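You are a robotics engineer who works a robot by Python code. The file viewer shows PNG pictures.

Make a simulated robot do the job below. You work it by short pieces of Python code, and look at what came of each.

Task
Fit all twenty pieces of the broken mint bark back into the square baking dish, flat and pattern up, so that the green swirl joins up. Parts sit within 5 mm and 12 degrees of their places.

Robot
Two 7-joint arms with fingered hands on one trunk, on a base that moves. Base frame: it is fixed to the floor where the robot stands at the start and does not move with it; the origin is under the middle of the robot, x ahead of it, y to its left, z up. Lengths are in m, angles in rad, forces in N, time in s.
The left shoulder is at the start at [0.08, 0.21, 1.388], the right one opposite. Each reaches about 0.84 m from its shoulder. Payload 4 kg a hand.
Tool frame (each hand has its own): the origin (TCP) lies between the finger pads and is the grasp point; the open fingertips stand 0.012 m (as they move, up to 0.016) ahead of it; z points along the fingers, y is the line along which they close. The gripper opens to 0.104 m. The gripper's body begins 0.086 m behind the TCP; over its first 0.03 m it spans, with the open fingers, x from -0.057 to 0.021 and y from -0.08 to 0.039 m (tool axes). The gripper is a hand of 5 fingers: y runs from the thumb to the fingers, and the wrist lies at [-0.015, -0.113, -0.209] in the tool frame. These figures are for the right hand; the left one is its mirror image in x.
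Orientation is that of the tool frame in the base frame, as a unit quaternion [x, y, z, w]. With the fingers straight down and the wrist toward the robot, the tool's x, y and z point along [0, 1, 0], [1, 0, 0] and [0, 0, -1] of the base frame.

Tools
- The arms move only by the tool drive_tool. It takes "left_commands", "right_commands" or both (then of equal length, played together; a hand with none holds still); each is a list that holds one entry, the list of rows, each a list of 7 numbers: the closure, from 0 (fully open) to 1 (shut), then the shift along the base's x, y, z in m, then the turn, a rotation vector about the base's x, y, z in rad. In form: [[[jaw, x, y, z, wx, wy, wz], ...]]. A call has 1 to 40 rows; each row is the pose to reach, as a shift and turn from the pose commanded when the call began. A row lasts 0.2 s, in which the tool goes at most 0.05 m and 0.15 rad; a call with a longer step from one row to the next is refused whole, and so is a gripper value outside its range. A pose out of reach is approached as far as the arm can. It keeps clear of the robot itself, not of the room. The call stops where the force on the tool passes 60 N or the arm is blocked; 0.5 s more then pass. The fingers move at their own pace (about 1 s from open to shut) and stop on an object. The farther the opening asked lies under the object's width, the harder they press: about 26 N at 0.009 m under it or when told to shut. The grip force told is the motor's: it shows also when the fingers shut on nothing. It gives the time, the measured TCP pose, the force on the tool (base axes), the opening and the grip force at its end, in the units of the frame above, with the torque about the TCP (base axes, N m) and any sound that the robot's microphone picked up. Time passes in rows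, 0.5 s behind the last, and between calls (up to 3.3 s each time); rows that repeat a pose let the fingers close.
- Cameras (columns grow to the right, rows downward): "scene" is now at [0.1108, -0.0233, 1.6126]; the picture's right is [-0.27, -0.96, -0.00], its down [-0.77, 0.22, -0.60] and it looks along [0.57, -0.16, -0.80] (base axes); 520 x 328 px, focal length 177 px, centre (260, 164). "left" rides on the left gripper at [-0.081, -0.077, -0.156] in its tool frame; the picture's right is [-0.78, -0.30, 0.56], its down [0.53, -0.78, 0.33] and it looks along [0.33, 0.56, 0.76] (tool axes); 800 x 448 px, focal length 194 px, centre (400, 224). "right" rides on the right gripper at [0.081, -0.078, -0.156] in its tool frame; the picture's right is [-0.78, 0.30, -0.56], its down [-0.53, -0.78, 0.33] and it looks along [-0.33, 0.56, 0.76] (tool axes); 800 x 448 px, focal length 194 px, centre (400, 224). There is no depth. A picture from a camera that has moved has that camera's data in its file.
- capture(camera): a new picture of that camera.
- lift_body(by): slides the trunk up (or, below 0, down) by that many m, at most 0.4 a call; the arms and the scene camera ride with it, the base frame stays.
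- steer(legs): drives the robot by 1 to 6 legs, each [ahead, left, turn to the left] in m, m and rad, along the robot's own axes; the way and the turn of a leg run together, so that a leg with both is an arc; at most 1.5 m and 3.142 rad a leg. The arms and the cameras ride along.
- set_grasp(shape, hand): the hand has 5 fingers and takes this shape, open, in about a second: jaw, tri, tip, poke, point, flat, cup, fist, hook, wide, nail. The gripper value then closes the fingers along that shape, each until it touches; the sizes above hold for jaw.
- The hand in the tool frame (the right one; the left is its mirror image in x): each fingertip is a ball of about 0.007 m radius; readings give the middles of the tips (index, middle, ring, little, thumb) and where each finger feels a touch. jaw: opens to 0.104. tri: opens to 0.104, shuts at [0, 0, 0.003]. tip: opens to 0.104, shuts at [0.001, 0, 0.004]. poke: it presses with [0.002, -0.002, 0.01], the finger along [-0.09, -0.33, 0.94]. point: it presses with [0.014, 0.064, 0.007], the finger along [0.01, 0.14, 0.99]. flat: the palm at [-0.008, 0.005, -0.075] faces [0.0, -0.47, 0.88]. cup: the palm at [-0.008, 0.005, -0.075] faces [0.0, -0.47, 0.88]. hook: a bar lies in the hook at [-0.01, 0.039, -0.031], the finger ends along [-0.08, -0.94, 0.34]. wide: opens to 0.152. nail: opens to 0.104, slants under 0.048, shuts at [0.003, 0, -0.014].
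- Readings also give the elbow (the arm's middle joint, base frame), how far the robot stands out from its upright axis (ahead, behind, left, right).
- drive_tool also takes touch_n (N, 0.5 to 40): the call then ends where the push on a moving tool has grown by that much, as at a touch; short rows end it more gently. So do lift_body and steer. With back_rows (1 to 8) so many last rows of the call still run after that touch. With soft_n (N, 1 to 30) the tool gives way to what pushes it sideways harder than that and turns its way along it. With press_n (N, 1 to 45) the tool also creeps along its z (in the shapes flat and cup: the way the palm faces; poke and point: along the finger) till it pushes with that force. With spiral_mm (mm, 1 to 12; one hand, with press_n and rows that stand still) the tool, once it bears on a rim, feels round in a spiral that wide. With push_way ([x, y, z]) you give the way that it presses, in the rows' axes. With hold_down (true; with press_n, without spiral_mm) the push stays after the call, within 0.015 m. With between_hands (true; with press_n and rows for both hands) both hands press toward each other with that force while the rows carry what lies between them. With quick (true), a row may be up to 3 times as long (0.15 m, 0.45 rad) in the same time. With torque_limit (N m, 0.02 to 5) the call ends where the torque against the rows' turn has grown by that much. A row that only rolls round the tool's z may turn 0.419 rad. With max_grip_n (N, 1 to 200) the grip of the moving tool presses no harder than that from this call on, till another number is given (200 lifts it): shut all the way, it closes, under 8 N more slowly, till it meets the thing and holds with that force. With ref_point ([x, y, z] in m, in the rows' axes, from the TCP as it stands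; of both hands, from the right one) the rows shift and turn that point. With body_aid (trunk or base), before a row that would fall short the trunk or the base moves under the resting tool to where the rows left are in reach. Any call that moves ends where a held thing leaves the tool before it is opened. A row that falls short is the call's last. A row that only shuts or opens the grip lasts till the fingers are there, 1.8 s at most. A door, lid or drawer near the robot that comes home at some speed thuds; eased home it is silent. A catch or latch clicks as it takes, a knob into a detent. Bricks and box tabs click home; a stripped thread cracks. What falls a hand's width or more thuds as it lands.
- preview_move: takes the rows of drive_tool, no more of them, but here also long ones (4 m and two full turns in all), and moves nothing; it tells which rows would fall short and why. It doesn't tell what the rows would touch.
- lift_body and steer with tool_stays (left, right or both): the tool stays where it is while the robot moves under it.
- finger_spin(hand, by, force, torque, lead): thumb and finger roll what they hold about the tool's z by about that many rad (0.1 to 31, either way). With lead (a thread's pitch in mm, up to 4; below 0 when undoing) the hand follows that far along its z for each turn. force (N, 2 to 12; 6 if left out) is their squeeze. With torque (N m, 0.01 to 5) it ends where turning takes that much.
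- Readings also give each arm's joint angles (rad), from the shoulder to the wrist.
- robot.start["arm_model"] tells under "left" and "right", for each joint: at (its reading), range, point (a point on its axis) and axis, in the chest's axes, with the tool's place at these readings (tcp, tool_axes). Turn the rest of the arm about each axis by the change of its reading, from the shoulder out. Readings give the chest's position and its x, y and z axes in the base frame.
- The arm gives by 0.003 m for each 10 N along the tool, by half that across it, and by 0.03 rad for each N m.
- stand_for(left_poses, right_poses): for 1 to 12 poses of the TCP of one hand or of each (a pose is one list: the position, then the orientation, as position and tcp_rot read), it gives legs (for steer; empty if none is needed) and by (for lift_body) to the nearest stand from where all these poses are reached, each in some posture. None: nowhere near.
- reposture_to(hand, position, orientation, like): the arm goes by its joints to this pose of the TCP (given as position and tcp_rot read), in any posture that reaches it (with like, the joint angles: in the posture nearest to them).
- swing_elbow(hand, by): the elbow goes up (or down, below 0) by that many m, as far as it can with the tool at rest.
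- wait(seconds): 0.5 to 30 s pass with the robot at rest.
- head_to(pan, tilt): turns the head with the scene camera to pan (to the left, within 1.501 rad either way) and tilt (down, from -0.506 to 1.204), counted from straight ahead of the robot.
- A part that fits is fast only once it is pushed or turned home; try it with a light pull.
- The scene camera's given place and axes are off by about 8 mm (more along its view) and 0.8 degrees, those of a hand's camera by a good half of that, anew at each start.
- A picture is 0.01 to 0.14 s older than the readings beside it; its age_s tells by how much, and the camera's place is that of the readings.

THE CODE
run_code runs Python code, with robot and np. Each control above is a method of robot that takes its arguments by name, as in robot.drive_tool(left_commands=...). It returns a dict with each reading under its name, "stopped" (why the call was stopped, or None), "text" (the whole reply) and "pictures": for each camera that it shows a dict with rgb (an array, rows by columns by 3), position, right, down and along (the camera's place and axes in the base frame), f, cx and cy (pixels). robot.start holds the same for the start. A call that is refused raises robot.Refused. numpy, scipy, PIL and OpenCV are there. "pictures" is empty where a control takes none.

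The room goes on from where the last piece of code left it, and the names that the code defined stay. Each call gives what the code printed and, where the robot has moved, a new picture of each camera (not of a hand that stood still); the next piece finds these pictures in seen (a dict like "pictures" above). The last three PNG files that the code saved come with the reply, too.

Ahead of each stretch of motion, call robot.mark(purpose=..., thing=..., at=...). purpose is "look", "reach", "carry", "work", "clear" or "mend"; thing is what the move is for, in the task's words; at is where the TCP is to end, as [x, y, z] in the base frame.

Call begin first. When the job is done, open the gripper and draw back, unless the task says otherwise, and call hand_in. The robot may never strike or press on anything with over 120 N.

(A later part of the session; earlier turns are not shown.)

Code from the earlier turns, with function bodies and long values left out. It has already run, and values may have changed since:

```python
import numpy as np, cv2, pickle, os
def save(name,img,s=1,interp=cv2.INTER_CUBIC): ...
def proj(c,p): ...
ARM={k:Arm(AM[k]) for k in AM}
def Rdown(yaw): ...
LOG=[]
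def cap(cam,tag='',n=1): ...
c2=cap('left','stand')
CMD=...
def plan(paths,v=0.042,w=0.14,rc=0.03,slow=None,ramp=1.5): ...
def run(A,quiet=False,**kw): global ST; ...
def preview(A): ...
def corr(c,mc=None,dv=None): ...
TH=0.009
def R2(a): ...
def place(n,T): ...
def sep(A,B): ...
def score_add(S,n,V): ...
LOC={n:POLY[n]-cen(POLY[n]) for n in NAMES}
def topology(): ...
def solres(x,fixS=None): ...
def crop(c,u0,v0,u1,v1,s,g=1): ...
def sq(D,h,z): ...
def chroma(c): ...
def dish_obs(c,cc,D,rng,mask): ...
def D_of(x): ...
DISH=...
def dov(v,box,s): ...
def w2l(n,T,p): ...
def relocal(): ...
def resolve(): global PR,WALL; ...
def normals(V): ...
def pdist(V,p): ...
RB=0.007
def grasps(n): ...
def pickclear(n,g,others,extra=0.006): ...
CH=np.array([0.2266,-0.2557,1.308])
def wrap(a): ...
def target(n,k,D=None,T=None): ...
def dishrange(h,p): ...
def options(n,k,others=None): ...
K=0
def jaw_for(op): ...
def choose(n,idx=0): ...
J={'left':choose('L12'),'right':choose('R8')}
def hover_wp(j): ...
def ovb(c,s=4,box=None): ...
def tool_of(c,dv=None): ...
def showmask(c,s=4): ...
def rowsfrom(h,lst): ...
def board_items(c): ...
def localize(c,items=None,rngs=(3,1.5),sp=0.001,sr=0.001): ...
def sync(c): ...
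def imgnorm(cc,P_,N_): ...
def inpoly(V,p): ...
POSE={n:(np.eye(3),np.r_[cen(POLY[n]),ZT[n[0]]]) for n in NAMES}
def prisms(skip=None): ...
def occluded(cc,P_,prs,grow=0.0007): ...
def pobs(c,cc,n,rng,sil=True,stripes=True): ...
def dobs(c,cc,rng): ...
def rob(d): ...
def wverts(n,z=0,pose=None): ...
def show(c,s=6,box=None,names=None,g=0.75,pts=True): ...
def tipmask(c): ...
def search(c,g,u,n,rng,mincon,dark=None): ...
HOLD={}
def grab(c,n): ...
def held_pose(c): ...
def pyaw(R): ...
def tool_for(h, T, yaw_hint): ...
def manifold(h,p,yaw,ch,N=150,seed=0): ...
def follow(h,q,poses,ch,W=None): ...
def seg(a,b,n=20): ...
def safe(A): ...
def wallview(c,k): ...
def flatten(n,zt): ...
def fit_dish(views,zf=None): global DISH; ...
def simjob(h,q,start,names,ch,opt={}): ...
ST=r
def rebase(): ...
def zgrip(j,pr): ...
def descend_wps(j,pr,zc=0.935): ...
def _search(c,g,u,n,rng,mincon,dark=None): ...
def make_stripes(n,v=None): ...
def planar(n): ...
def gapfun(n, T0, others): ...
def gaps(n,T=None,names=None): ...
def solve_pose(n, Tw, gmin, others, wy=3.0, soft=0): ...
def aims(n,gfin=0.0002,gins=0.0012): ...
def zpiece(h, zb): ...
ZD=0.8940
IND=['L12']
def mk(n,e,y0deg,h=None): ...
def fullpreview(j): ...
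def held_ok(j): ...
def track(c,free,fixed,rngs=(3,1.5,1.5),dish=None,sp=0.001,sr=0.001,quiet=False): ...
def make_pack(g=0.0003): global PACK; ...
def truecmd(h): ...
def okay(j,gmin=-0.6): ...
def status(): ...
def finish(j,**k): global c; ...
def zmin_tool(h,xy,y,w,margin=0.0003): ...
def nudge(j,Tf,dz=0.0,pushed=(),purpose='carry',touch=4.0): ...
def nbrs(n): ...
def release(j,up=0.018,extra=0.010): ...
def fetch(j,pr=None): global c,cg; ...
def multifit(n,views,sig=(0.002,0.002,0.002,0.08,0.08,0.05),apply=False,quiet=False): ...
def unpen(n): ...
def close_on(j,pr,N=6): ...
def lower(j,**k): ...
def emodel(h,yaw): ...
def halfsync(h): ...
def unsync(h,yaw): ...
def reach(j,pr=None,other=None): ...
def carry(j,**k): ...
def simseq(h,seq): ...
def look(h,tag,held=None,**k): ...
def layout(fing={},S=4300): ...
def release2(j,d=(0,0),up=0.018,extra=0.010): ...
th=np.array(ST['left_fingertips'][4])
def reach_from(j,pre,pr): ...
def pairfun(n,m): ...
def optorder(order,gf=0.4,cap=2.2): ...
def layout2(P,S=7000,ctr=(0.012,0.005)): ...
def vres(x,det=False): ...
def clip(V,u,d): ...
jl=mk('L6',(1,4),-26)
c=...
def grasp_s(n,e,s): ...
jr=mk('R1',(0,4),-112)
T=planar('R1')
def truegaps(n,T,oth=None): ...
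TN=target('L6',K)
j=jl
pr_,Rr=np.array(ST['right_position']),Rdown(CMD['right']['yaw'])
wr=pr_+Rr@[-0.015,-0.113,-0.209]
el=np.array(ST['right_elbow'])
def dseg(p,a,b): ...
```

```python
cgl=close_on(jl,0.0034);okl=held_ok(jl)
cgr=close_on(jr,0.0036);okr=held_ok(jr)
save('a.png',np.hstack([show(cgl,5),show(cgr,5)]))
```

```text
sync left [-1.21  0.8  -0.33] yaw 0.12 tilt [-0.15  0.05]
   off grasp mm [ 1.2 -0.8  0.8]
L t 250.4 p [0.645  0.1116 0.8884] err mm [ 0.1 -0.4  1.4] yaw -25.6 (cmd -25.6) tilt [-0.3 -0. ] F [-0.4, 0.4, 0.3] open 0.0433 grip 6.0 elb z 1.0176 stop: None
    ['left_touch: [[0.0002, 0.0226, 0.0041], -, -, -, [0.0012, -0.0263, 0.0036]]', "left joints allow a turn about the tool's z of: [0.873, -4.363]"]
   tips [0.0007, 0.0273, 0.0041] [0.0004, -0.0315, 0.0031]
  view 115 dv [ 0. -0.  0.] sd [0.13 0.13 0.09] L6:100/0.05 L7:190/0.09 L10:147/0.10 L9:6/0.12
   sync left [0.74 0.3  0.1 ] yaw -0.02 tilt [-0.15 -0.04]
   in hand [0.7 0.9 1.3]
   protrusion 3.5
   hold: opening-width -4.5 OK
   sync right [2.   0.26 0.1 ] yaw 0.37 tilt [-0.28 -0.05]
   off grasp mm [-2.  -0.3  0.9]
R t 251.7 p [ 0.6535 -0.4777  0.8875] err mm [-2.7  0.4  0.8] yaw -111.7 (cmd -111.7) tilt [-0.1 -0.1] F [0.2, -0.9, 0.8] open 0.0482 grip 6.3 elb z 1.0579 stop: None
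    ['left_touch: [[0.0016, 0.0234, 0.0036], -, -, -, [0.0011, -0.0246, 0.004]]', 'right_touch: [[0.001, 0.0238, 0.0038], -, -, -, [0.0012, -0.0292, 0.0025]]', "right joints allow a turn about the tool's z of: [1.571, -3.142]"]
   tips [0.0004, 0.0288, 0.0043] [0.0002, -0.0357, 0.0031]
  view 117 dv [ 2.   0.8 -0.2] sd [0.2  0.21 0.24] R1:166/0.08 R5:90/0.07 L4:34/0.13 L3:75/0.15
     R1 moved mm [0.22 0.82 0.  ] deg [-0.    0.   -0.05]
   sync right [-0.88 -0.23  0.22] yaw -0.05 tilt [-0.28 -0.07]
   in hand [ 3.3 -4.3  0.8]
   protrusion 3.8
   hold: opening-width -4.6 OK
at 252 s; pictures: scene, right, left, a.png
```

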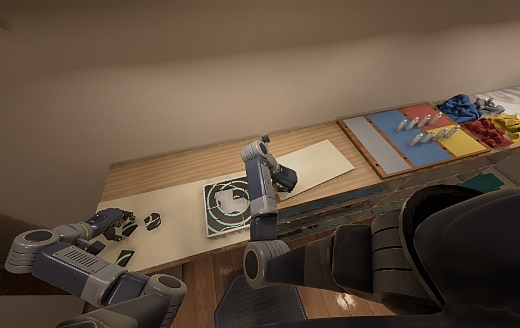

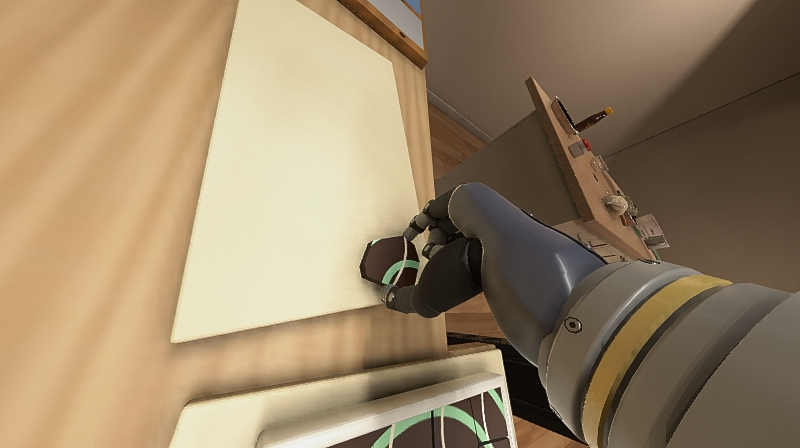

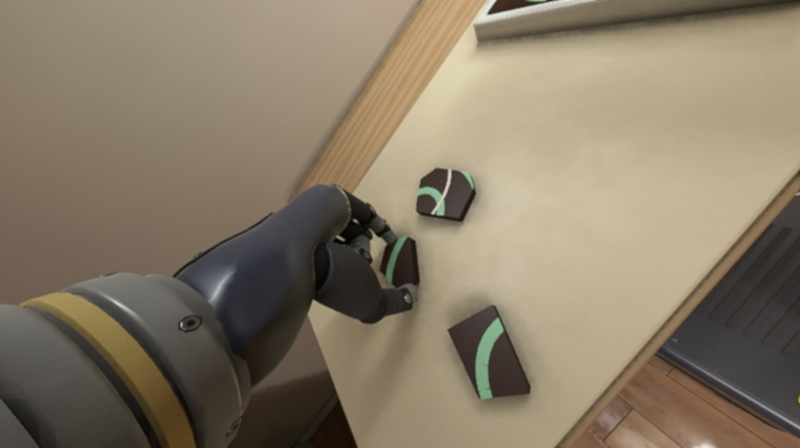

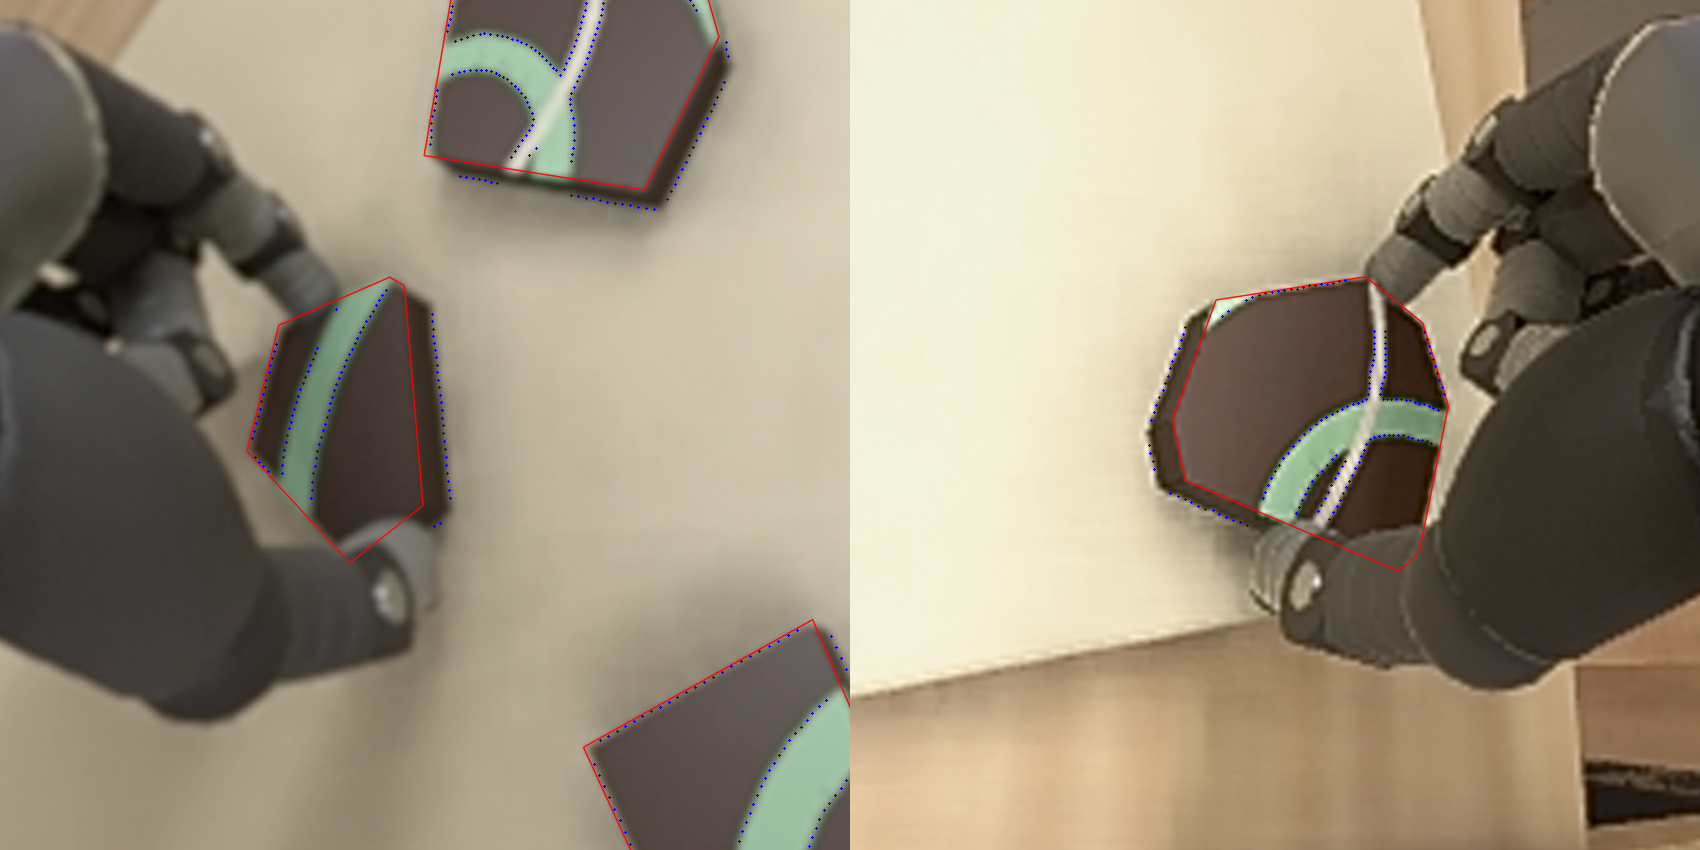

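```python
j=jl;h='left';n='L6'
TI6=TN+np.r_[-0.0037,-0.0065,0];print(truegaps('L6',TI6))
unsync('left',j['y1']);unsync('right',jr['y1'])
xy,y1=tool_for('left',TI6,j['y1']);p=CMD['left']['p'];zh=zpiece('left',DISH['zr']+0.004);q=CMD['right']['p'];yr=CMD['right']['yaw']
WL=[[p[0],p[1],0.932,CMD['left']['yaw'],1],[*xy,0.932,y1,1],[*xy,zh,y1,1]]
WR=[[q[0],q[1],0.903,yr,1],[q[0],q[1],0.906,jr['y1'],1]]
A=plan({'left':WL,'right':WR},rc=0.025,slow=(0.89,0.008));safe(A)
print(len(A['left']),A['right'][:5].round(3))
qs=follow('right',np.array(ST['right_joint angles']),[list(a[:4]) for a in A['right']],CH);dm=[]
for a,b,(qq,ok) in zip(A['left'],A['right'],qs):
    el=ARM['right'].fk(qq)[2][3]+CH;wr=b[:3]+Rdown(b[3])@[-0.015,-0.113,-0.209];cr=b[:3]+Rdown(b[3])@[0.081,-0.078,-0.156]
    pts=[a[:3]+Rdown(a[3])@v for v in([-0.081,-0.077,-0.156],[0.015,-0.113,-0.209],[0,0,0])]
    dm.append(min(min(dseg(x,wr,el),dseg(x,wr,b[:3]),np.linalg.norm(x-cr)) for x in pts))
print('arm to arm',np.round(dm,2),all(ok for _,ok in qs),'elbow check',(ARM['right'].fk(np.array(ST['right_joint angles']))[2][3]+CH).round(3))
assert min(dm)>0.13
robot.mark(purpose='carry',thing='pieces of mint bark (L6 to the dish, R1 turned to its heading)',at=[*map(float,xy),float(zh)])
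r=run(A);c=look('left','over L6',held='L6');held_ok(jl);held_ok(jr);print(truegaps('L6',planar('L6')))
c2=cap('right','turned R1',3);n_,Rh,th=HOLD['right'];pp,RR=tool_of(c2);POSE['R1']=(RR@Rh,pp+RR@th)
save('a.png',np.hstack([show(c,5),show(c2,5)]))
```

```text
{'L5': np.float64(2.2), 'R4': np.float64(1.6)}
26 [[ 0.653 -0.48   0.89  -1.951  1.   ]
 [ 0.653 -0.48   0.898 -1.918  1.   ]
 [ 0.653 -0.48   0.9   -1.78   1.   ]
 [ 0.653 -0.48   0.901 -1.642  1.   ]
 [ 0.653 -0.48   0.902 -1.504  1.   ]]
Traceback (most recent call last):
  File "code103", line 9, in <module>
    qs=follow('right',np.array(ST['right_joint angles']),[list(a[:4]) for a in A['right']],CH);dm=[]
  File "code31", line 4, in follow
    for p,y in poses:
        ^^^
ValueError: too many values to unpack (expected 2)
at 252 s; pictures: scene
```

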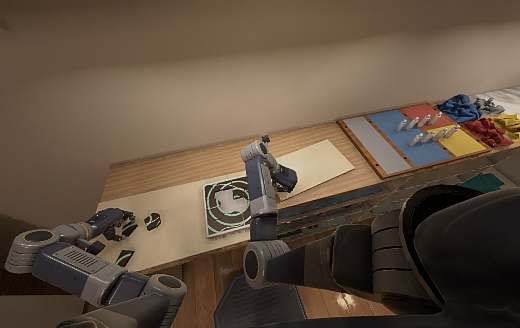

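```python
qs=follow('right',np.array(ST['right_joint angles']),[(a[:3],a[3]) for a in A['right']],CH);dm=[]
for a,b,(qq,ok) in zip(A['left'],A['right'],qs):
    el=ARM['right'].fk(qq)[2][3]+CH;wr=b[:3]+Rdown(b[3])@[-0.015,-0.113,-0.209];cr=b[:3]+Rdown(b[3])@[0.081,-0.078,-0.156]
    pts=[a[:3]+Rdown(a[3])@v for v in([-0.081,-0.077,-0.156],[0.015,-0.113,-0.209],[0,0,0])]
    dm.append(min(min(dseg(x,wr,el),dseg(x,wr,b[:3]),np.linalg.norm(x-cr)) for x in pts))
print('arm to arm',np.round(dm,2),all(ok for _,ok in qs),'elbow check',(ARM['right'].fk(np.array(ST['right_joint angles']))[2][3]+CH).round(3))
assert min(dm)>0.13
robot.mark(purpose='carry',thing='pieces of mint bark (L6 to the dish, R1 turned to its heading)',at=[*map(float,xy),float(zh)])
r=run(A);c=look('left','over L6',held='L6');held_ok(jl);held_ok(jr);print(truegaps('L6',planar('L6')))
c2=cap('right','turned R1',3);n_,Rh,th=HOLD['right'];pp,RR=tool_of(c2);POSE['R1']=(RR@Rh,pp+RR@th)
save('a.png',np.hstack([show(c,5),show(c2,5)]))
```

```text
arm to arm [0.41 0.41 0.42 0.42 0.43 0.43 0.42 0.4  0.38 0.36 0.33 0.31 0.29 0.27
 0.26 0.25 0.24 0.23 0.23 0.22 0.22 0.22 0.21 0.21 0.22 0.22] False elbow check [ 0.386 -0.318  1.059]
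L t 258.0 p [ 0.6775 -0.2259  0.9102] err mm [ 0.2  0.2 -1.8] yaw 15.2 (cmd 15.7) tilt [-0.2 -0.1] F [-0.5, -0.5, 0.1] open 0.0417 grip 6.0 elb z 1.01 stop: None
R t 258.0 p [ 0.6525 -0.4799  0.907 ] err mm [-0.2  0.5  1. ] yaw 73.9 (cmd 74.1) tilt [-0.3  0.5] F [0.6, -0.2, -0.7] open 0.0468 grip 6.1 elb z 1.1209 stop: None
    ['left_touch: [[0.001, 0.0217, 0.0041], -, -, -, [0.0011, -0.0251, 0.0038]]', 'right_touch: [[0.0017, 0.0238, 0.0038], -, -, -, [0.0006, -0.0284, 0.0038]]', "left joints allow a turn about the tool's z of: [4.014, -2.618]", "right joints allow a turn about the tool's z of: [4.887, 0.0]"]
  view 118 dv [-1.6  0.8  0.4] sd [0.14 0.13 0.07] L12:62/0.06 L8:109/0.08 L2:42/0.17 R8:79/0.07 R5:55/0.13 R3:124/0.11 R2:78/0.08 R7:40/0.19 R4:113/0.08 L1:64/0.05 L4:148/0.16 L3:126/0.33 R6:129/0.09 L6:81/0.11 dish:138/0.34
     L6 moved mm [-0.3   0.29  0.16] deg [ 1.76 -1.3  -0.31]
   sync left [ 0.93  0.88 -1.44] yaw -0.41 tilt [-0.27  0.04]
   off its aim [ 0.8  0.5 -1.8]
   in hand [1.  0.7 1.4]
   turned in hand [-1.7  1.4  0.3] tilt [-1.1 -2. ]
   hold: opening-width -6.1 OK
   hold: opening-width -6.0 OK
{'L5': np.float64(1.7), 'L2': np.float64(4.4), 'R4': np.float64(1.1)}
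at 258 s; pictures: scene, right, left, a.png
```

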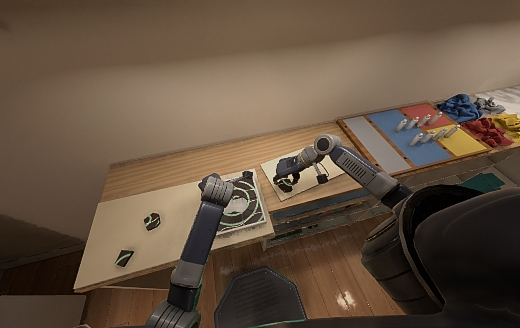

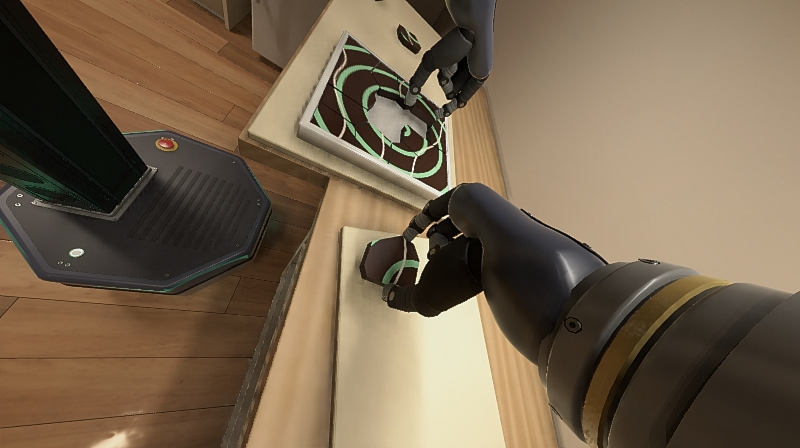

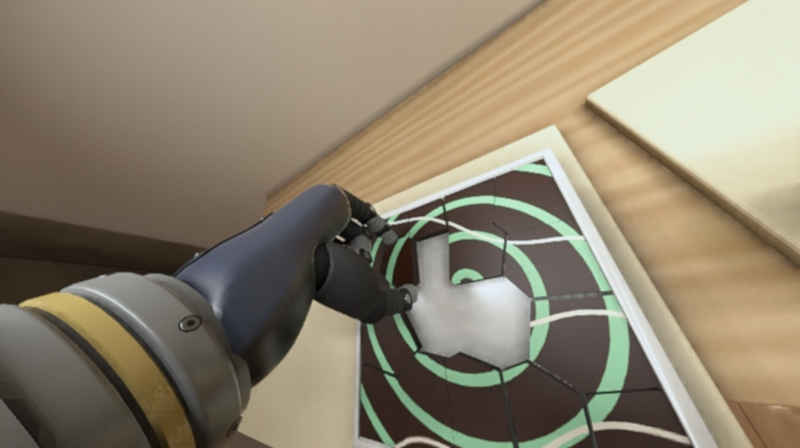

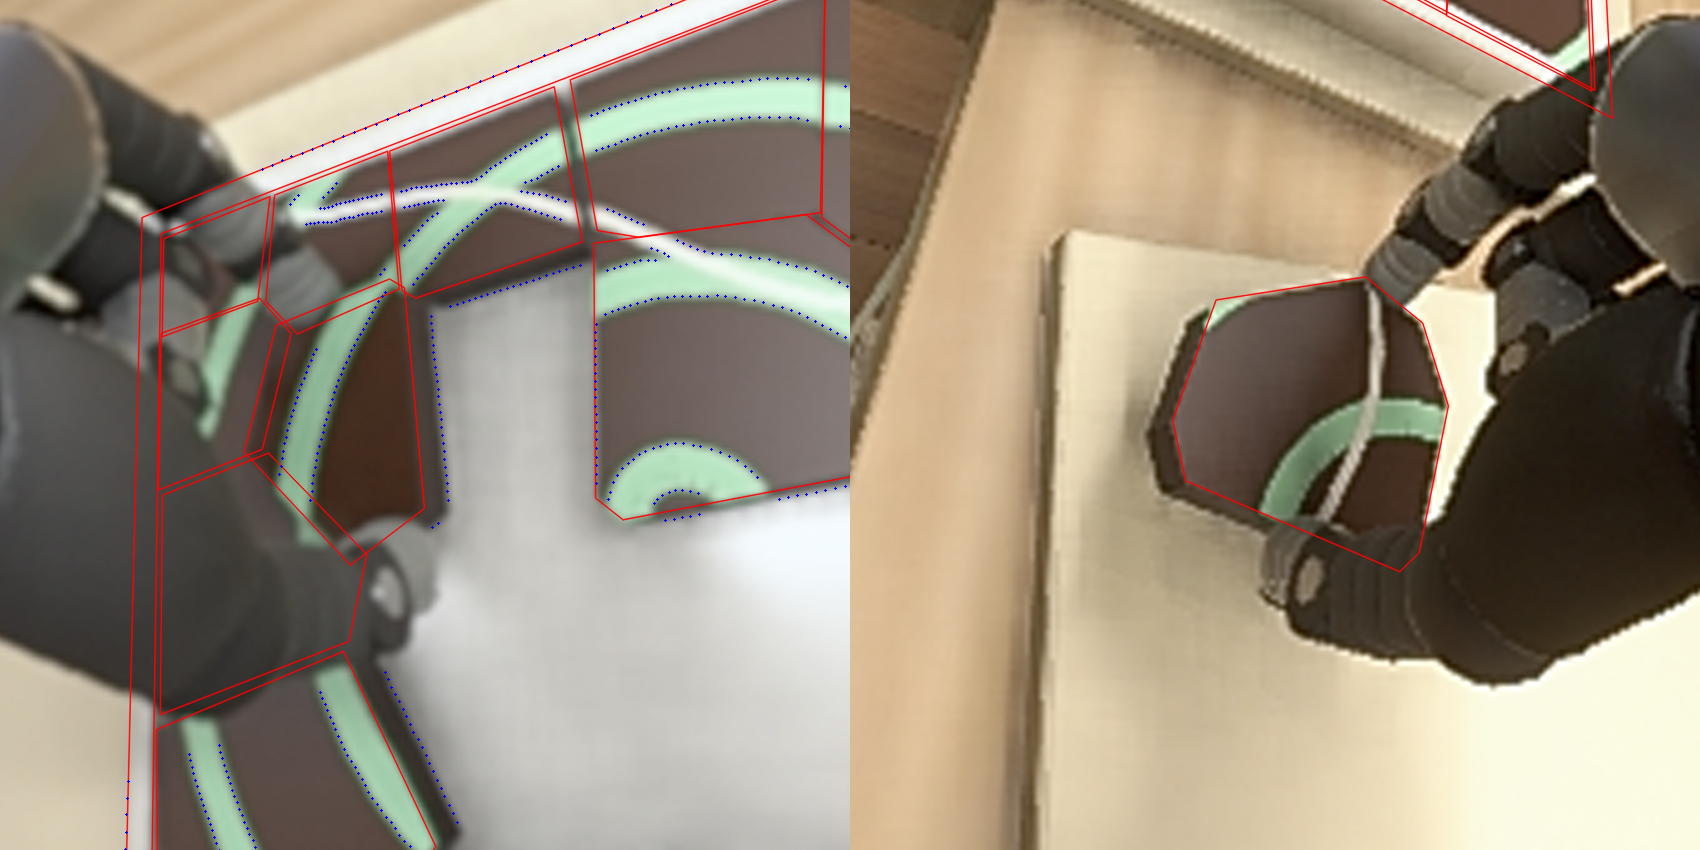

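```python
def lower_path(j,Ts,margin=0.0004,touch=4.0,pushed=(),step=0.0014):
    h,n=j['h'],j['n'];halfsync(h);X=[tool_for(h,T,CMD[h]['yaw']) for T in Ts];p=CMD[h]['p'];w=j['g']['w']
    z=max([zmin_tool(h,x,y,w,margin) for x,y in X]+[zpiece(h,DISH['zf']+0.0003)]);zr=min(max(zpiece(h,ZD+0.002),z),p[2]);xi,yi=X[0]
    print('   correction',((xi-p[:2])*1e3).round(1),'%.1f deg'%np.degrees(yi-CMD[h]['yaw']),'z %.4f'%z,'depth under tops %.1f'%((zpiece(h,ZD)-z)*1e3))
    rows=[[*xi,zr,yi,1]]+[[*xi,zz,yi,1] for zz in np.linspace(zr,z,1+int(np.ceil((zr-z)/0.0022)))[1:]]
    for (a,ya),(b,yb) in zip(X,X[1:]):
        k=max(1,int(np.ceil(np.linalg.norm(b-a)/step)));rows+=[[*(a+(b-a)*t),z,ya+(yb-ya)*t,1] for t in np.linspace(0,1,k+1)[1:]]
    A={h:np.array(rows)};safe(A)
    robot.mark(purpose='carry',thing='piece of mint bark (%s), into its place'%n,at=[*map(float,X[-1][0]),float(z)])
    run(A,touch_n=touch)
    c=look(h,'slid '+n,held=n,free=list(pushed),rngs=(3,2,1.5));print('   gaps',gaps(n),'bottoms',((wverts(n,-TH)[:,2]-ZD)*1e3).round(1),'at',((planar(n)-target(n,K))*[1e3,1e3,57.3]).round(1))
    return c
c=lower_path(j,[TI6,TN+np.r_[-0.0037,-0.0013,0],TN+np.r_[0.0001,0.0022,0]],pushed=['L5','L2','R4'],step=0.0018);okay(j);status()
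save('a.png',show(c,5))
```

```text
correction [-0.3 -0.9] 0.7 deg z 0.9049 depth under tops 2.9
L t 260.4 p [ 0.6812 -0.2183  0.9056] err mm [-0.1 -0.6  0.7] yaw 16.3 (cmd 15.9) tilt [-0.5  0.1] F [-0.6, 0.7, -0.2] open 0.0417 grip 6.0 elb z 1.0106 stop: None
    ['left_touch: [[0.0015, 0.022, 0.0037], -, -, -, [0.0006, -0.0248, 0.004]]', 'right_touch: [[0.0011, 0.0234, 0.0053], -, -, -, [-0.0002, -0.0297, 0.0036]]', "left joints allow a turn about the tool's z of: [4.014, -2.618]"]
  view 120 dv [ 0.1 -0.9  0.4] sd [0.14 0.14 0.07] L2:47/0.17 R4:114/0.07 L12:53/0.06 L11:12/0.07 L8:116/0.13 R8:79/0.07 R5:9/0.13 R3:85/0.12 R2:65/0.08 R7:27/0.12 L1:64/0.06 L4:152/0.17 L3:123/0.34 R6:129/0.10 L6:81/0.11 dish:136/0.28
     L6 moved mm [-0.08 -0.    0.14] deg [ 1.87 -1.43  0.09]
   sync left [-0.28 -0.22 -0.68] yaw 0.26 tilt [-0.36  0.1 ]
   off its aim [-0.1  0.1 -1.2]
   in hand [1.  0.6 1.4]
   turned in hand [-1.9  1.4 -0.1] tilt [-1.1 -2.1]
   gaps {'L11': [0.6, 1.1], 'L5': [-1.6, -1.5], 'L2': [1.2, 1.3], 'R4': [1.9, 1.9]} bottoms [-1.8 -3.1 -3.6 -2.8 -2.6 -1.7] at [-0.3  2.   0.4]
   check: gap -1.6 tilt 2.4 bottom 0.8914 NOT OK
   in dish: L9(-0.6,0.5,0) L12(-0.3,0.0,-0) L11(1.4,0.8,-0) L5(1.4,-0.4,0) L8(0.6,0.1,2) L2(-0.2,0.3,1) R8(0.0,-0.0,0) R5(0.5,0.1,-1) R3(-0.2,1.9,-0) R2(-0.4,2.7,-1) R7(0.1,0.5,1) R4(-0.2,0.9,1) L1(0.3,-1.3,0) L4(1.2,0.2,-0) L3(0.3,-0.2,-0) R6(1.9,1.0,0)
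at 260 s; pictures: scene, left, a.png
```

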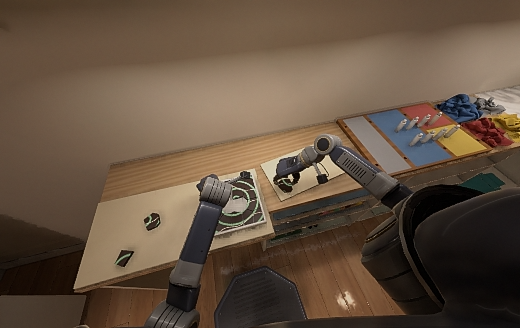

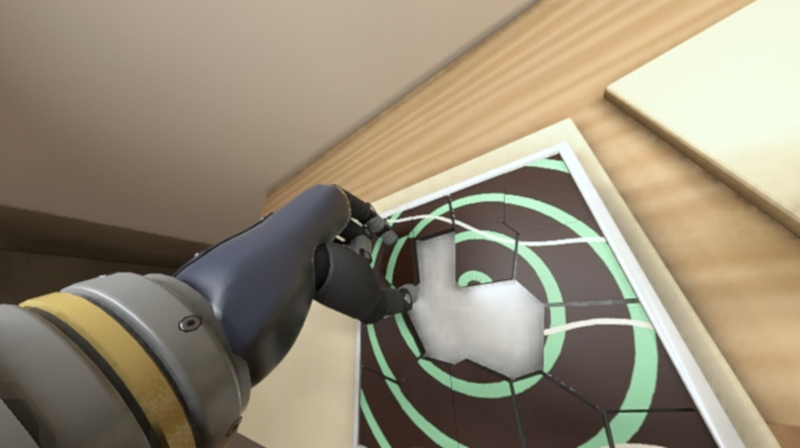

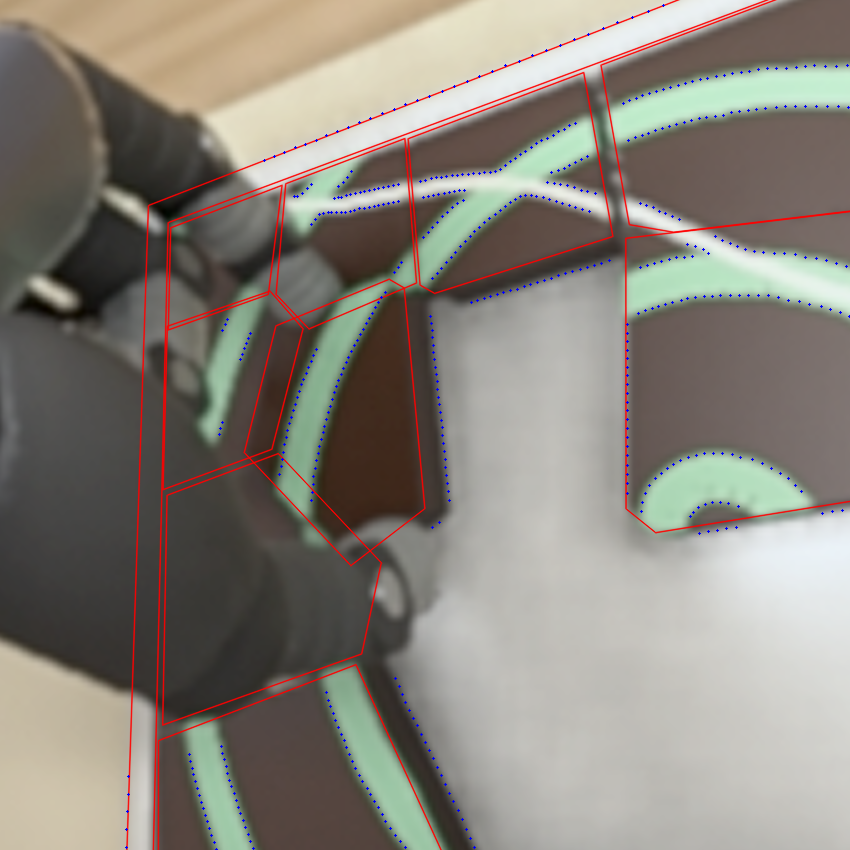

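```python
keep5=POSE['L5'];POSE['L5']=(keep5[0],keep5[1]+[-0.0006,0.0005,0])
c2=look('right','view of L5',held='R1',free=['L5'],rngs=(2,1.5,1.5));status();print(gaps('L6'),gaps('L5'))
u=proj(corr(c2),np.r_[planar('L5')[:2],ZD][None])[0];print(u)
save('a.png',show(c2,10,(int(u[0])-50,int(u[1])-45,int(u[0])+70,int(u[1])+55)))
```

```text
view 121 dv [ 0.1 -1.2 -0.5] sd [0.17 0.12 0.16] L5:67/0.10 L9:9/0.23 L12:68/0.10 L8:120/0.07 L2:47/0.14 R8:58/0.05 R5:85/0.06 R3:143/0.06 R2:134/0.10 R7:75/0.06 R4:86/0.10 L1:64/0.09 L4:140/0.07 L3:118/0.07 R6:120/0.10 R1:167/0.08 L7:133/0.12 dish:102/0.26
     L5 moved mm [-0.34  0.85  0.  ] deg [0.   0.   0.28]
     R1 moved mm [-0.13  0.01 -0.47] deg [-1.22 -1.28  0.6 ]
   sync right [ 0.15  0.03 -0.48] yaw -0.28 tilt [-0.02  0.37]
   off its aim [-0.1 -1.4 -1.4]
   in hand [ 3.4 -4.3  1.6]
   turned in hand [ 0.8 -1.6 -0.6] tilt [-1.   0.9]
   in dish: L9(-0.7,0.5,0) L12(-0.4,0.1,-0) L11(1.4,0.8,-0) L5(0.4,0.7,0) L8(0.6,0.1,2) L2(-0.2,0.3,1) R8(0.0,-0.0,0) R5(0.5,0.1,-1) R3(-0.2,1.9,-0) R2(-0.4,2.6,-1) R7(0.1,0.5,1) R4(-0.1,0.9,1) L1(0.2,-1.3,0) L4(1.3,0.3,0) L3(0.2,-0.1,-0) R6(1.9,0.9,0)
{'L11': [0.6, 1.1], 'L5': [-0.2, -0.0], 'L2': [1.2, 1.3], 'R4': [1.9, 2.0]} {'w1': [-0.5, -0.1], 'L11': [2.1, 2.4], 'L8': [0.8, 1.6]}
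[408.22354169  92.28723047]
at 260 s; pictures: scene, a.png
```

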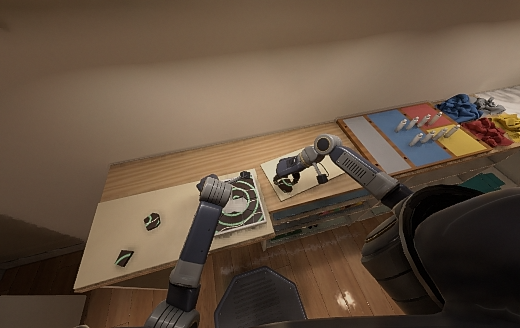

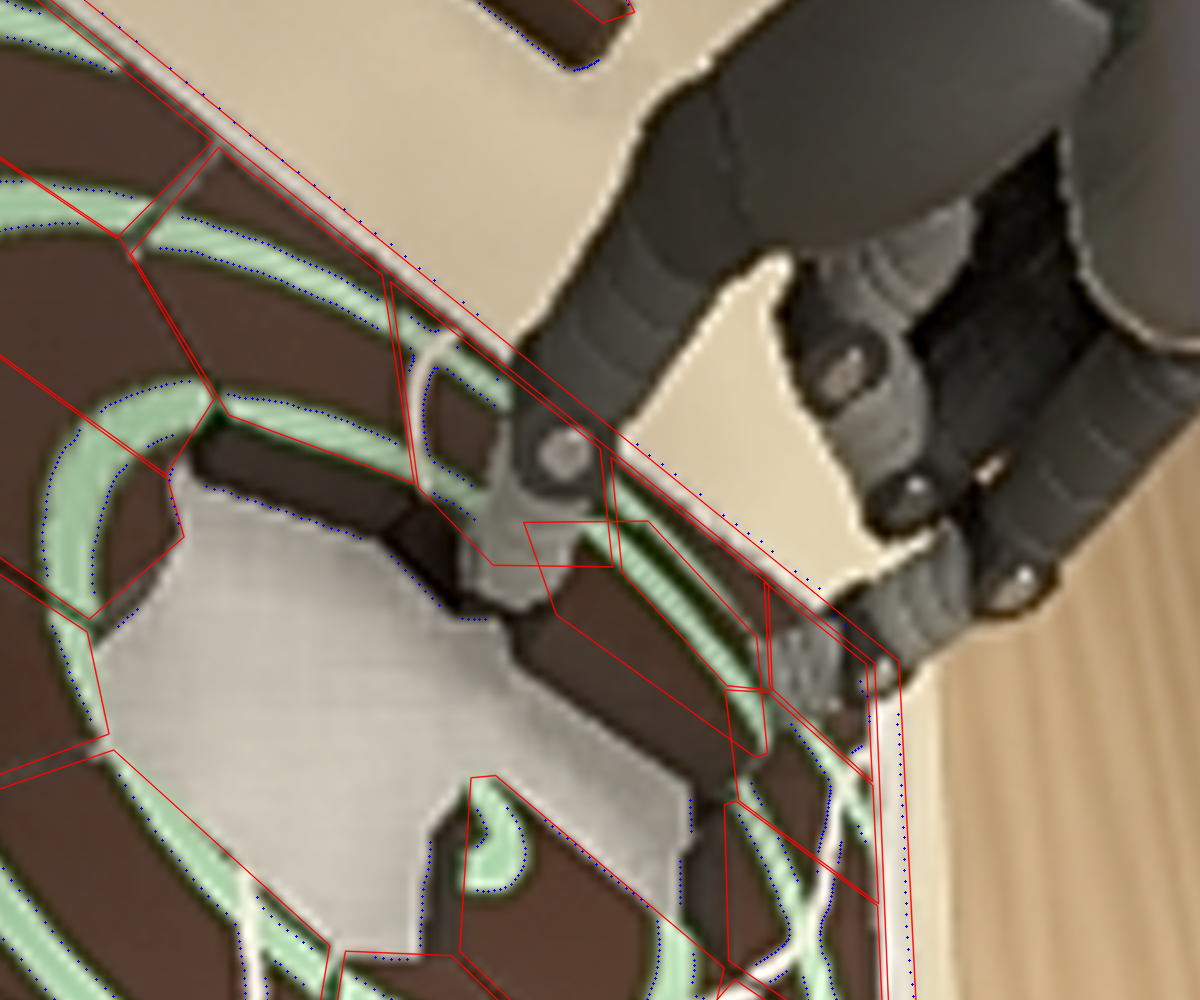

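```python
j=jl;h='left'
c=release2(j,(0.0007,0.0001));im0=show(c,5);status();res=multifit('L6',[len(LOG)-1])
flat=abs(res[1][2]-ZD)<0.0015 and np.degrees(np.linalg.norm(res[0][:2,2]))<3.5;print('flat',flat)
save('a.png',im0)
jl=mk('L7',(2,5),40);jl['g']=grasp_s('L7',(2,5),np.sign(jl['g']['s'])*0.0012);T=planar('L7');jl['xy']=T[:2]+R2(T[2])@jl['g']['mid'];jl['jaw']=jaw_for(jl['g']['w']+0.012)
print(fullpreview(jl),aims('R1',0.0001,0.003)[2:])
```

```text
L t 262.5 p [ 0.6815 -0.2182  0.9244] err mm [-0.3 -0.4  2.2] yaw 16.3 (cmd 16.2) tilt [-0.3  0.1] F [0.2, -0.5, -0.1] open 0.0579 grip 0.0 elb z 1.012 stop: None
    ['right_touch: [[0.0009, 0.0229, 0.0054], -, -, -, [0.0011, -0.0291, 0.0038]]', "left joints allow a turn about the tool's z of: [4.189, -2.618]"]
  view 122 dv [-0.7 -0.5 -0.1] sd [0.15 0.1  0.07] L6:95/0.16 L12:67/0.04 L11:56/0.06 L5:6/0.04 L8:117/0.07 L2:51/0.19 R8:79/0.05 R5:53/0.16 R3:133/0.07 R2:79/0.07 R7:39/0.14 R4:115/0.08 L1:64/0.04 L4:152/0.15 L3:125/0.33 R6:126/0.06 L10:23/0.16 dish:140/0.24
     L6 moved mm [0.53 0.07 0.  ] deg [ 0.   -0.   -0.66]
     L5 moved mm [0.03 0.33 0.  ] deg [-0.   -0.    0.24]
   sync left [-0.72 -0.54  0.85] yaw 0.03 tilt [-0.33  0.08]
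   off its aim [-0.5 -1.1 -0.1]
   gaps {'L11': [0.6, 0.7], 'L5': [-0.2, 0.4], 'L2': [0.7, 1.0], 'R4': [1.5, 1.6]}
   in dish: L9(-0.7,0.5,0) L12(-0.3,0.2,-0) L11(1.5,0.9,-0) L5(0.4,0.7,1) L8(0.5,0.1,2) L2(-0.0,0.2,1) R8(0.0,-0.1,0) R5(0.5,0.1,-1) R3(-0.2,1.9,-0) R2(-0.3,2.7,-1) R7(0.2,0.6,1) R4(-0.1,0.8,1) L1(0.3,-1.3,0) L4(1.3,0.2,-0) L3(0.3,-0.2,-0) R6(1.9,0.9,0) L6(0.3,2.1,-0)
   L6  off [-0.2  1.5] -1.4 deg top +0.8 tilt [-4.  -2.9] sd z 0.51 tilt 2.0 [(122, 95, 0.06)]
flat False
   contacts from the edge ends [(np.float64(5.3), np.float64(11.7)), (np.float64(20.5), np.float64(16.1))]
L7 (2, 5) wedge 17 w 55 yaw 39>9 clear 93 | every row is in reach | limit j6 0.45 end [-1.1  0.2  0.3  1.7 -0.6 -1.5  0.9]
True (np.float64(1.3070300468032718), np.float64(0.1))
at 262 s; pictures: scene, left, a.png
```

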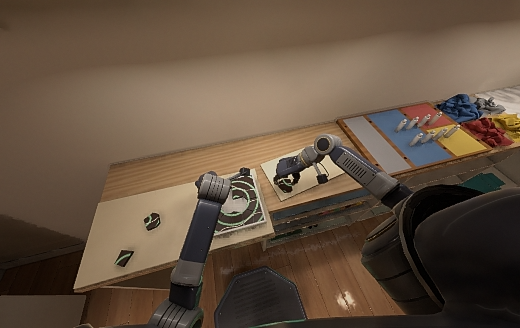

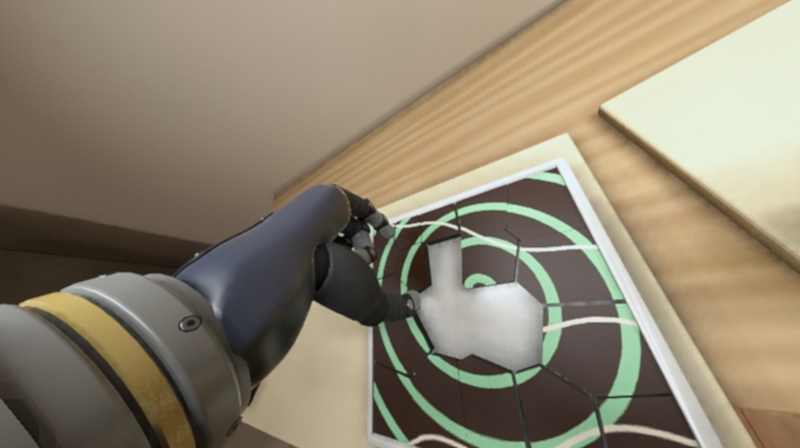

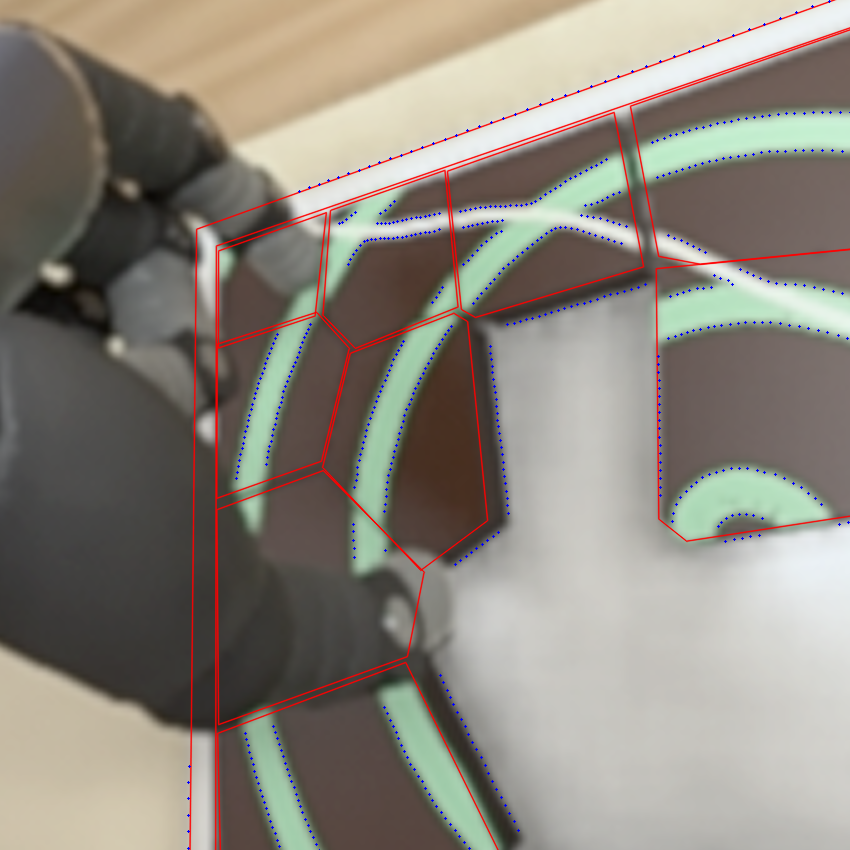

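```python
c2=look('right','view of L6',held='R1',free=['L6','L5'],rngs=(2,1.5,1.5));res=multifit('L6',[122,len(LOG)-1]);status()
u=proj(corr(c2),np.r_[planar('L6')[:2],ZD][None])[0]
save('a.png',show(c2,10,(int(u[0])-60,int(u[1])-45,int(u[0])+50,int(u[1])+45)))
a=aims('R1',0.0001,0.003);print(a[2],gaps('R1',a[0]),truegaps('R1',a[0]),((a[0]-target('R1',K))*[1e3,1e3,57.3]).round(1))
```

```text
view 123 dv [ 0.1 -1.1 -0.3] sd [0.17 0.12 0.16] L6:95/0.11 L5:78/0.08 L9:24/0.20 L12:67/0.11 L11:53/0.09 L8:120/0.06 L2:41/0.14 R8:58/0.06 R5:85/0.06 R3:143/0.06 R2:134/0.11 R7:75/0.07 R4:86/0.10 L1:64/0.09 L4:140/0.06 L3:118/0.07 R6:120/0.09 R1:166/0.09 L7:135/0.12 dish:106/0.22
     L6 moved mm [ 0.17 -0.39  0.  ] deg [ 0.   -0.    0.21]
     L5 moved mm [-0.04  0.42  0.  ] deg [0.   0.   0.01]
     R1 moved mm [-0.58 -0.09 -0.47] deg [-0.42 -0.69 -0.85]
   sync right [-0.05 -0.07  0.08] yaw 0.00 tilt [-0.06  0.37]
   off its aim [-0.3 -1.3 -1.2]
   in hand [ 4.  -4.5  1.5]
   turned in hand [ 0.2 -0.8  0.9] tilt [-0.4  0.1]
   L6  off [0.3 2. ] -0.3 deg top -0.1 tilt [-0.8 -1.8] sd z 0.09 tilt 0.4 [(122, 95, 0.1), (123, 95, 0.05)]
   in dish: L9(-0.7,0.5,0) L12(-0.3,0.2,-0) L11(1.5,0.9,-0) L5(0.4,0.7,1) L8(0.5,0.1,2) L2(-0.1,0.2,1) R8(0.1,-0.1,0) R5(0.5,0.2,-1) R3(-0.2,1.9,-0) R2(-0.3,2.7,-1) R7(0.2,0.6,1) R4(-0.1,0.9,1) L1(0.3,-1.3,0) L4(1.4,0.2,0) L3(0.3,-0.2,-0) R6(1.9,0.8,0) L6(0.4,1.7,-0)
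1.304226098973365 {'L5': [1.4, 1.6], 'L8': [1.3, 1.4], 'R3': [2.6, 3.3], 'R2': [1.3, 1.8], 'R6': [1.3, 1.5], 'L6': [1.3, 1.9]} {'L5': np.float64(1.4), 'L8': np.float64(1.3), 'R3': np.float64(2.6), 'R2': np.float64(1.3), 'R6': np.float64(1.3), 'L6': np.float64(1.3)} [1.  0.1 1.7]
at 262 s; pictures: scene, a.png
```

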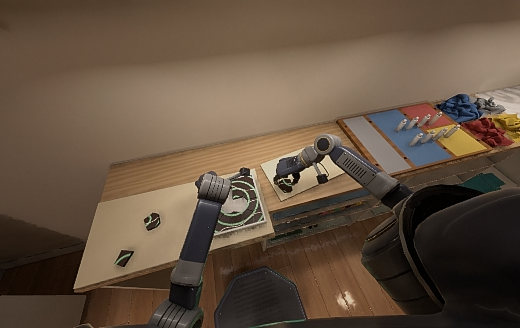

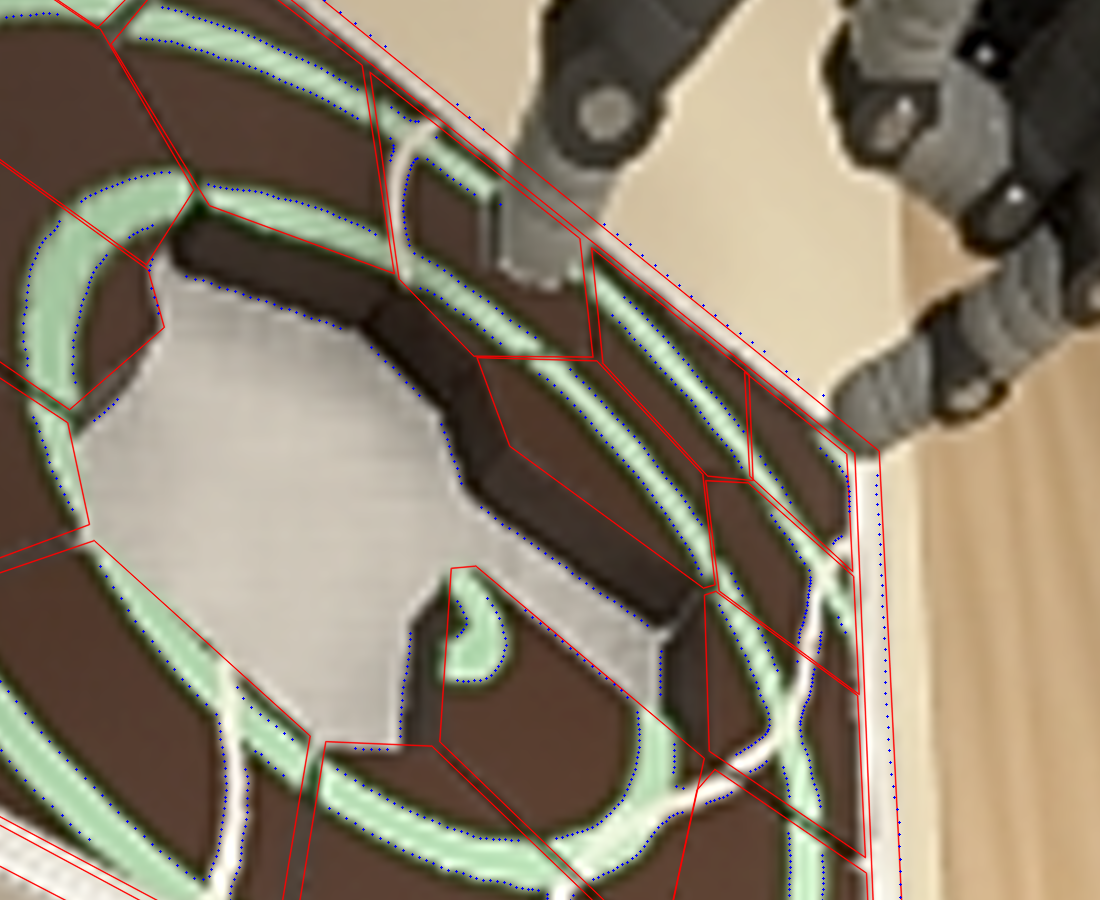

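```python
j=jr;h='right';n='R1';J['left']=jl
unsync('left',jl['y0']);unsync('right',jr['y1'])
Ti,Tf,gi,gf=aims('R1',0.0001,0.0013);xy,y1=tool_for('right',Ti,jr['y1']);q=CMD['right']['p'];zh=zpiece('right',DISH['zr']+0.004);zg=zgrip(jl,0.003)-0.0004
WR=[[q[0]-0.003,q[1]+0.02,0.93,CMD['right']['yaw'],1],[*xy,0.93,y1,1],[*xy,zh,y1,1]]
WL=[[*jl['xy'],0.93,jl['y0'],jl['jaw']],[*jl['xy'],zg,jl['y0'],jl['jaw']]]
A=plan({'left':WL,'right':WR},rc=0.018,slow=(0.887,0.006));safe(A);print(len(A['left']),np.degrees(y1))
dm=[]
for a,b in zip(A['left'],A['right']):
    pl=[a[:3]+Rdown(a[3])@v for v in([-0.081,-0.077,-0.156],[0.015,-0.113,-0.209],[0,0,0])];wr=b[:3]+Rdown(b[3])@[-0.015,-0.113,-0.209]
    dm.append(min(dseg(x,wr,b[:3]) for x in pl))
print(np.round(dm,2));assert min(dm)>0.15
robot.mark(purpose='carry',thing='piece of mint bark (R1); the left hand reaches for L7',at=[*map(float,xy),float(zh)])
r=run(A);c=look('right','over R1',held='R1');held_ok(jr);status();print(gaps('R1'),aims('R1',0.0001,0.003)[2])
save('a.png',show(c,5))
```

```text
Traceback (most recent call last):
  File "code109", line 6, in <module>
    A=plan({'left':WL,'right':WR},rc=0.018,slow=(0.887,0.006));safe(A);print(len(A['left']),np.degrees(y1))
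                                                               ~~~~^^^
  File "code32", line 4, in safe
    if not t.startswith('every row is in reach'): raise RuntimeError(t[:400])
                                                  ^^^^^^^^^^^^^^^^^^^^^^^^^^^
RuntimeError: right hand would fall short: row 2, 3, 4, 5, 6, 7, 8, 9, 10, 11, 12 (row 2: joint 1 at its end (1 is at the shoulder); short by 0.011 m and 0.0 rad; another posture of the arm reaches the last pose; with body_aid the robot looks for a place from which the rows are in reach)
left fingertips at the last pose, as now bent (base frame): [[0.68, 0.053, 0.882], [0.645, 0.035, 0.933], [0.632, 0.046, 0.94
at 262 s; pictures: scene
```

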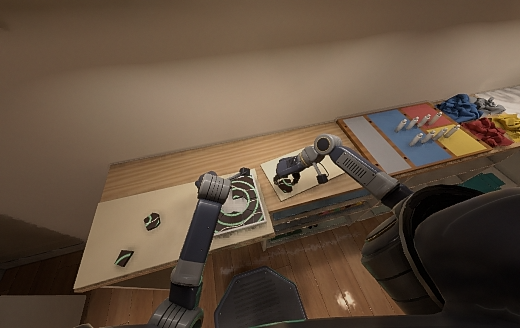

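```python
print(ST['right_joint angles'],ST['right_elbow'],ARM['right'].rg.round(2).tolist())
def tryR(W,**k):
    A=plan({'right':W},rc=0.018,**k);t=preview(A)['text'].split('\n')[0];print(len(A['right']),t[:200]);return A
yr=CMD['right']['yaw']
for ym in(70,60,50,40,30,20,0):
    print(ym,end=' ');tryR([[q[0]-0.003,q[1]+0.02,0.93,yr-(yr-np.radians(ym))*0.5,1],[0.64,-0.36,0.93,np.radians(ym),1],[*xy,0.93,y1,1],[*xy,zh,y1,1]])
```

```text
[-1.855, -0.892, 1.518, 1.543, 1.471, -1.183, -1.122] [0.3531, -0.6948, 1.1209] [[-1.87, 1.87], [-1.15, 2.16], [-2.57, 2.57], [0.03, 2.57], [-2.86, 2.86], [-2.01, 2.01], [-3.0, 3.0]]
70 8 right hand would fall short: row 2, 3, 4, 5, 6, 7, 8 (row 2: joint 1 at its end (1 is at the shoulder); short by 0.032 m and 0.017 rad; another posture of the arm reaches the last pose; with body_aid 
60 8 right hand would fall short: row 3, 4, 5, 6, 7, 8 (row 3: joint 1 at its end (1 is at the shoulder); short by 0.021 m and 0.017 rad; another posture of the arm reaches the last pose; with body_aid the
50 9 right hand would fall short: row 4, 5, 6, 7, 8, 9 (row 4: joint 1 at its end (1 is at the shoulder); short by 0.005 m and 0.017 rad; another posture of the arm reaches the last pose; with body_aid the
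40 11 right hand would fall short: row 6, 7, 8, 9, 10, 11 (row 6: joint 1 at its end (1 is at the shoulder); short by 0.025 m and 0.035 rad; another posture of the arm reaches the last pose; with body_aid t
30 13 every row is in reach
20 15 right hand would fall short: row 9 (row 9: joint 1 at its end (1 is at the shoulder); short by 0.01 m and 0.07 rad; another posture of the arm reaches the last pose; with body_aid the robot looks for 
0 20 every row is in reach
at 262 s; pictures: scene
```

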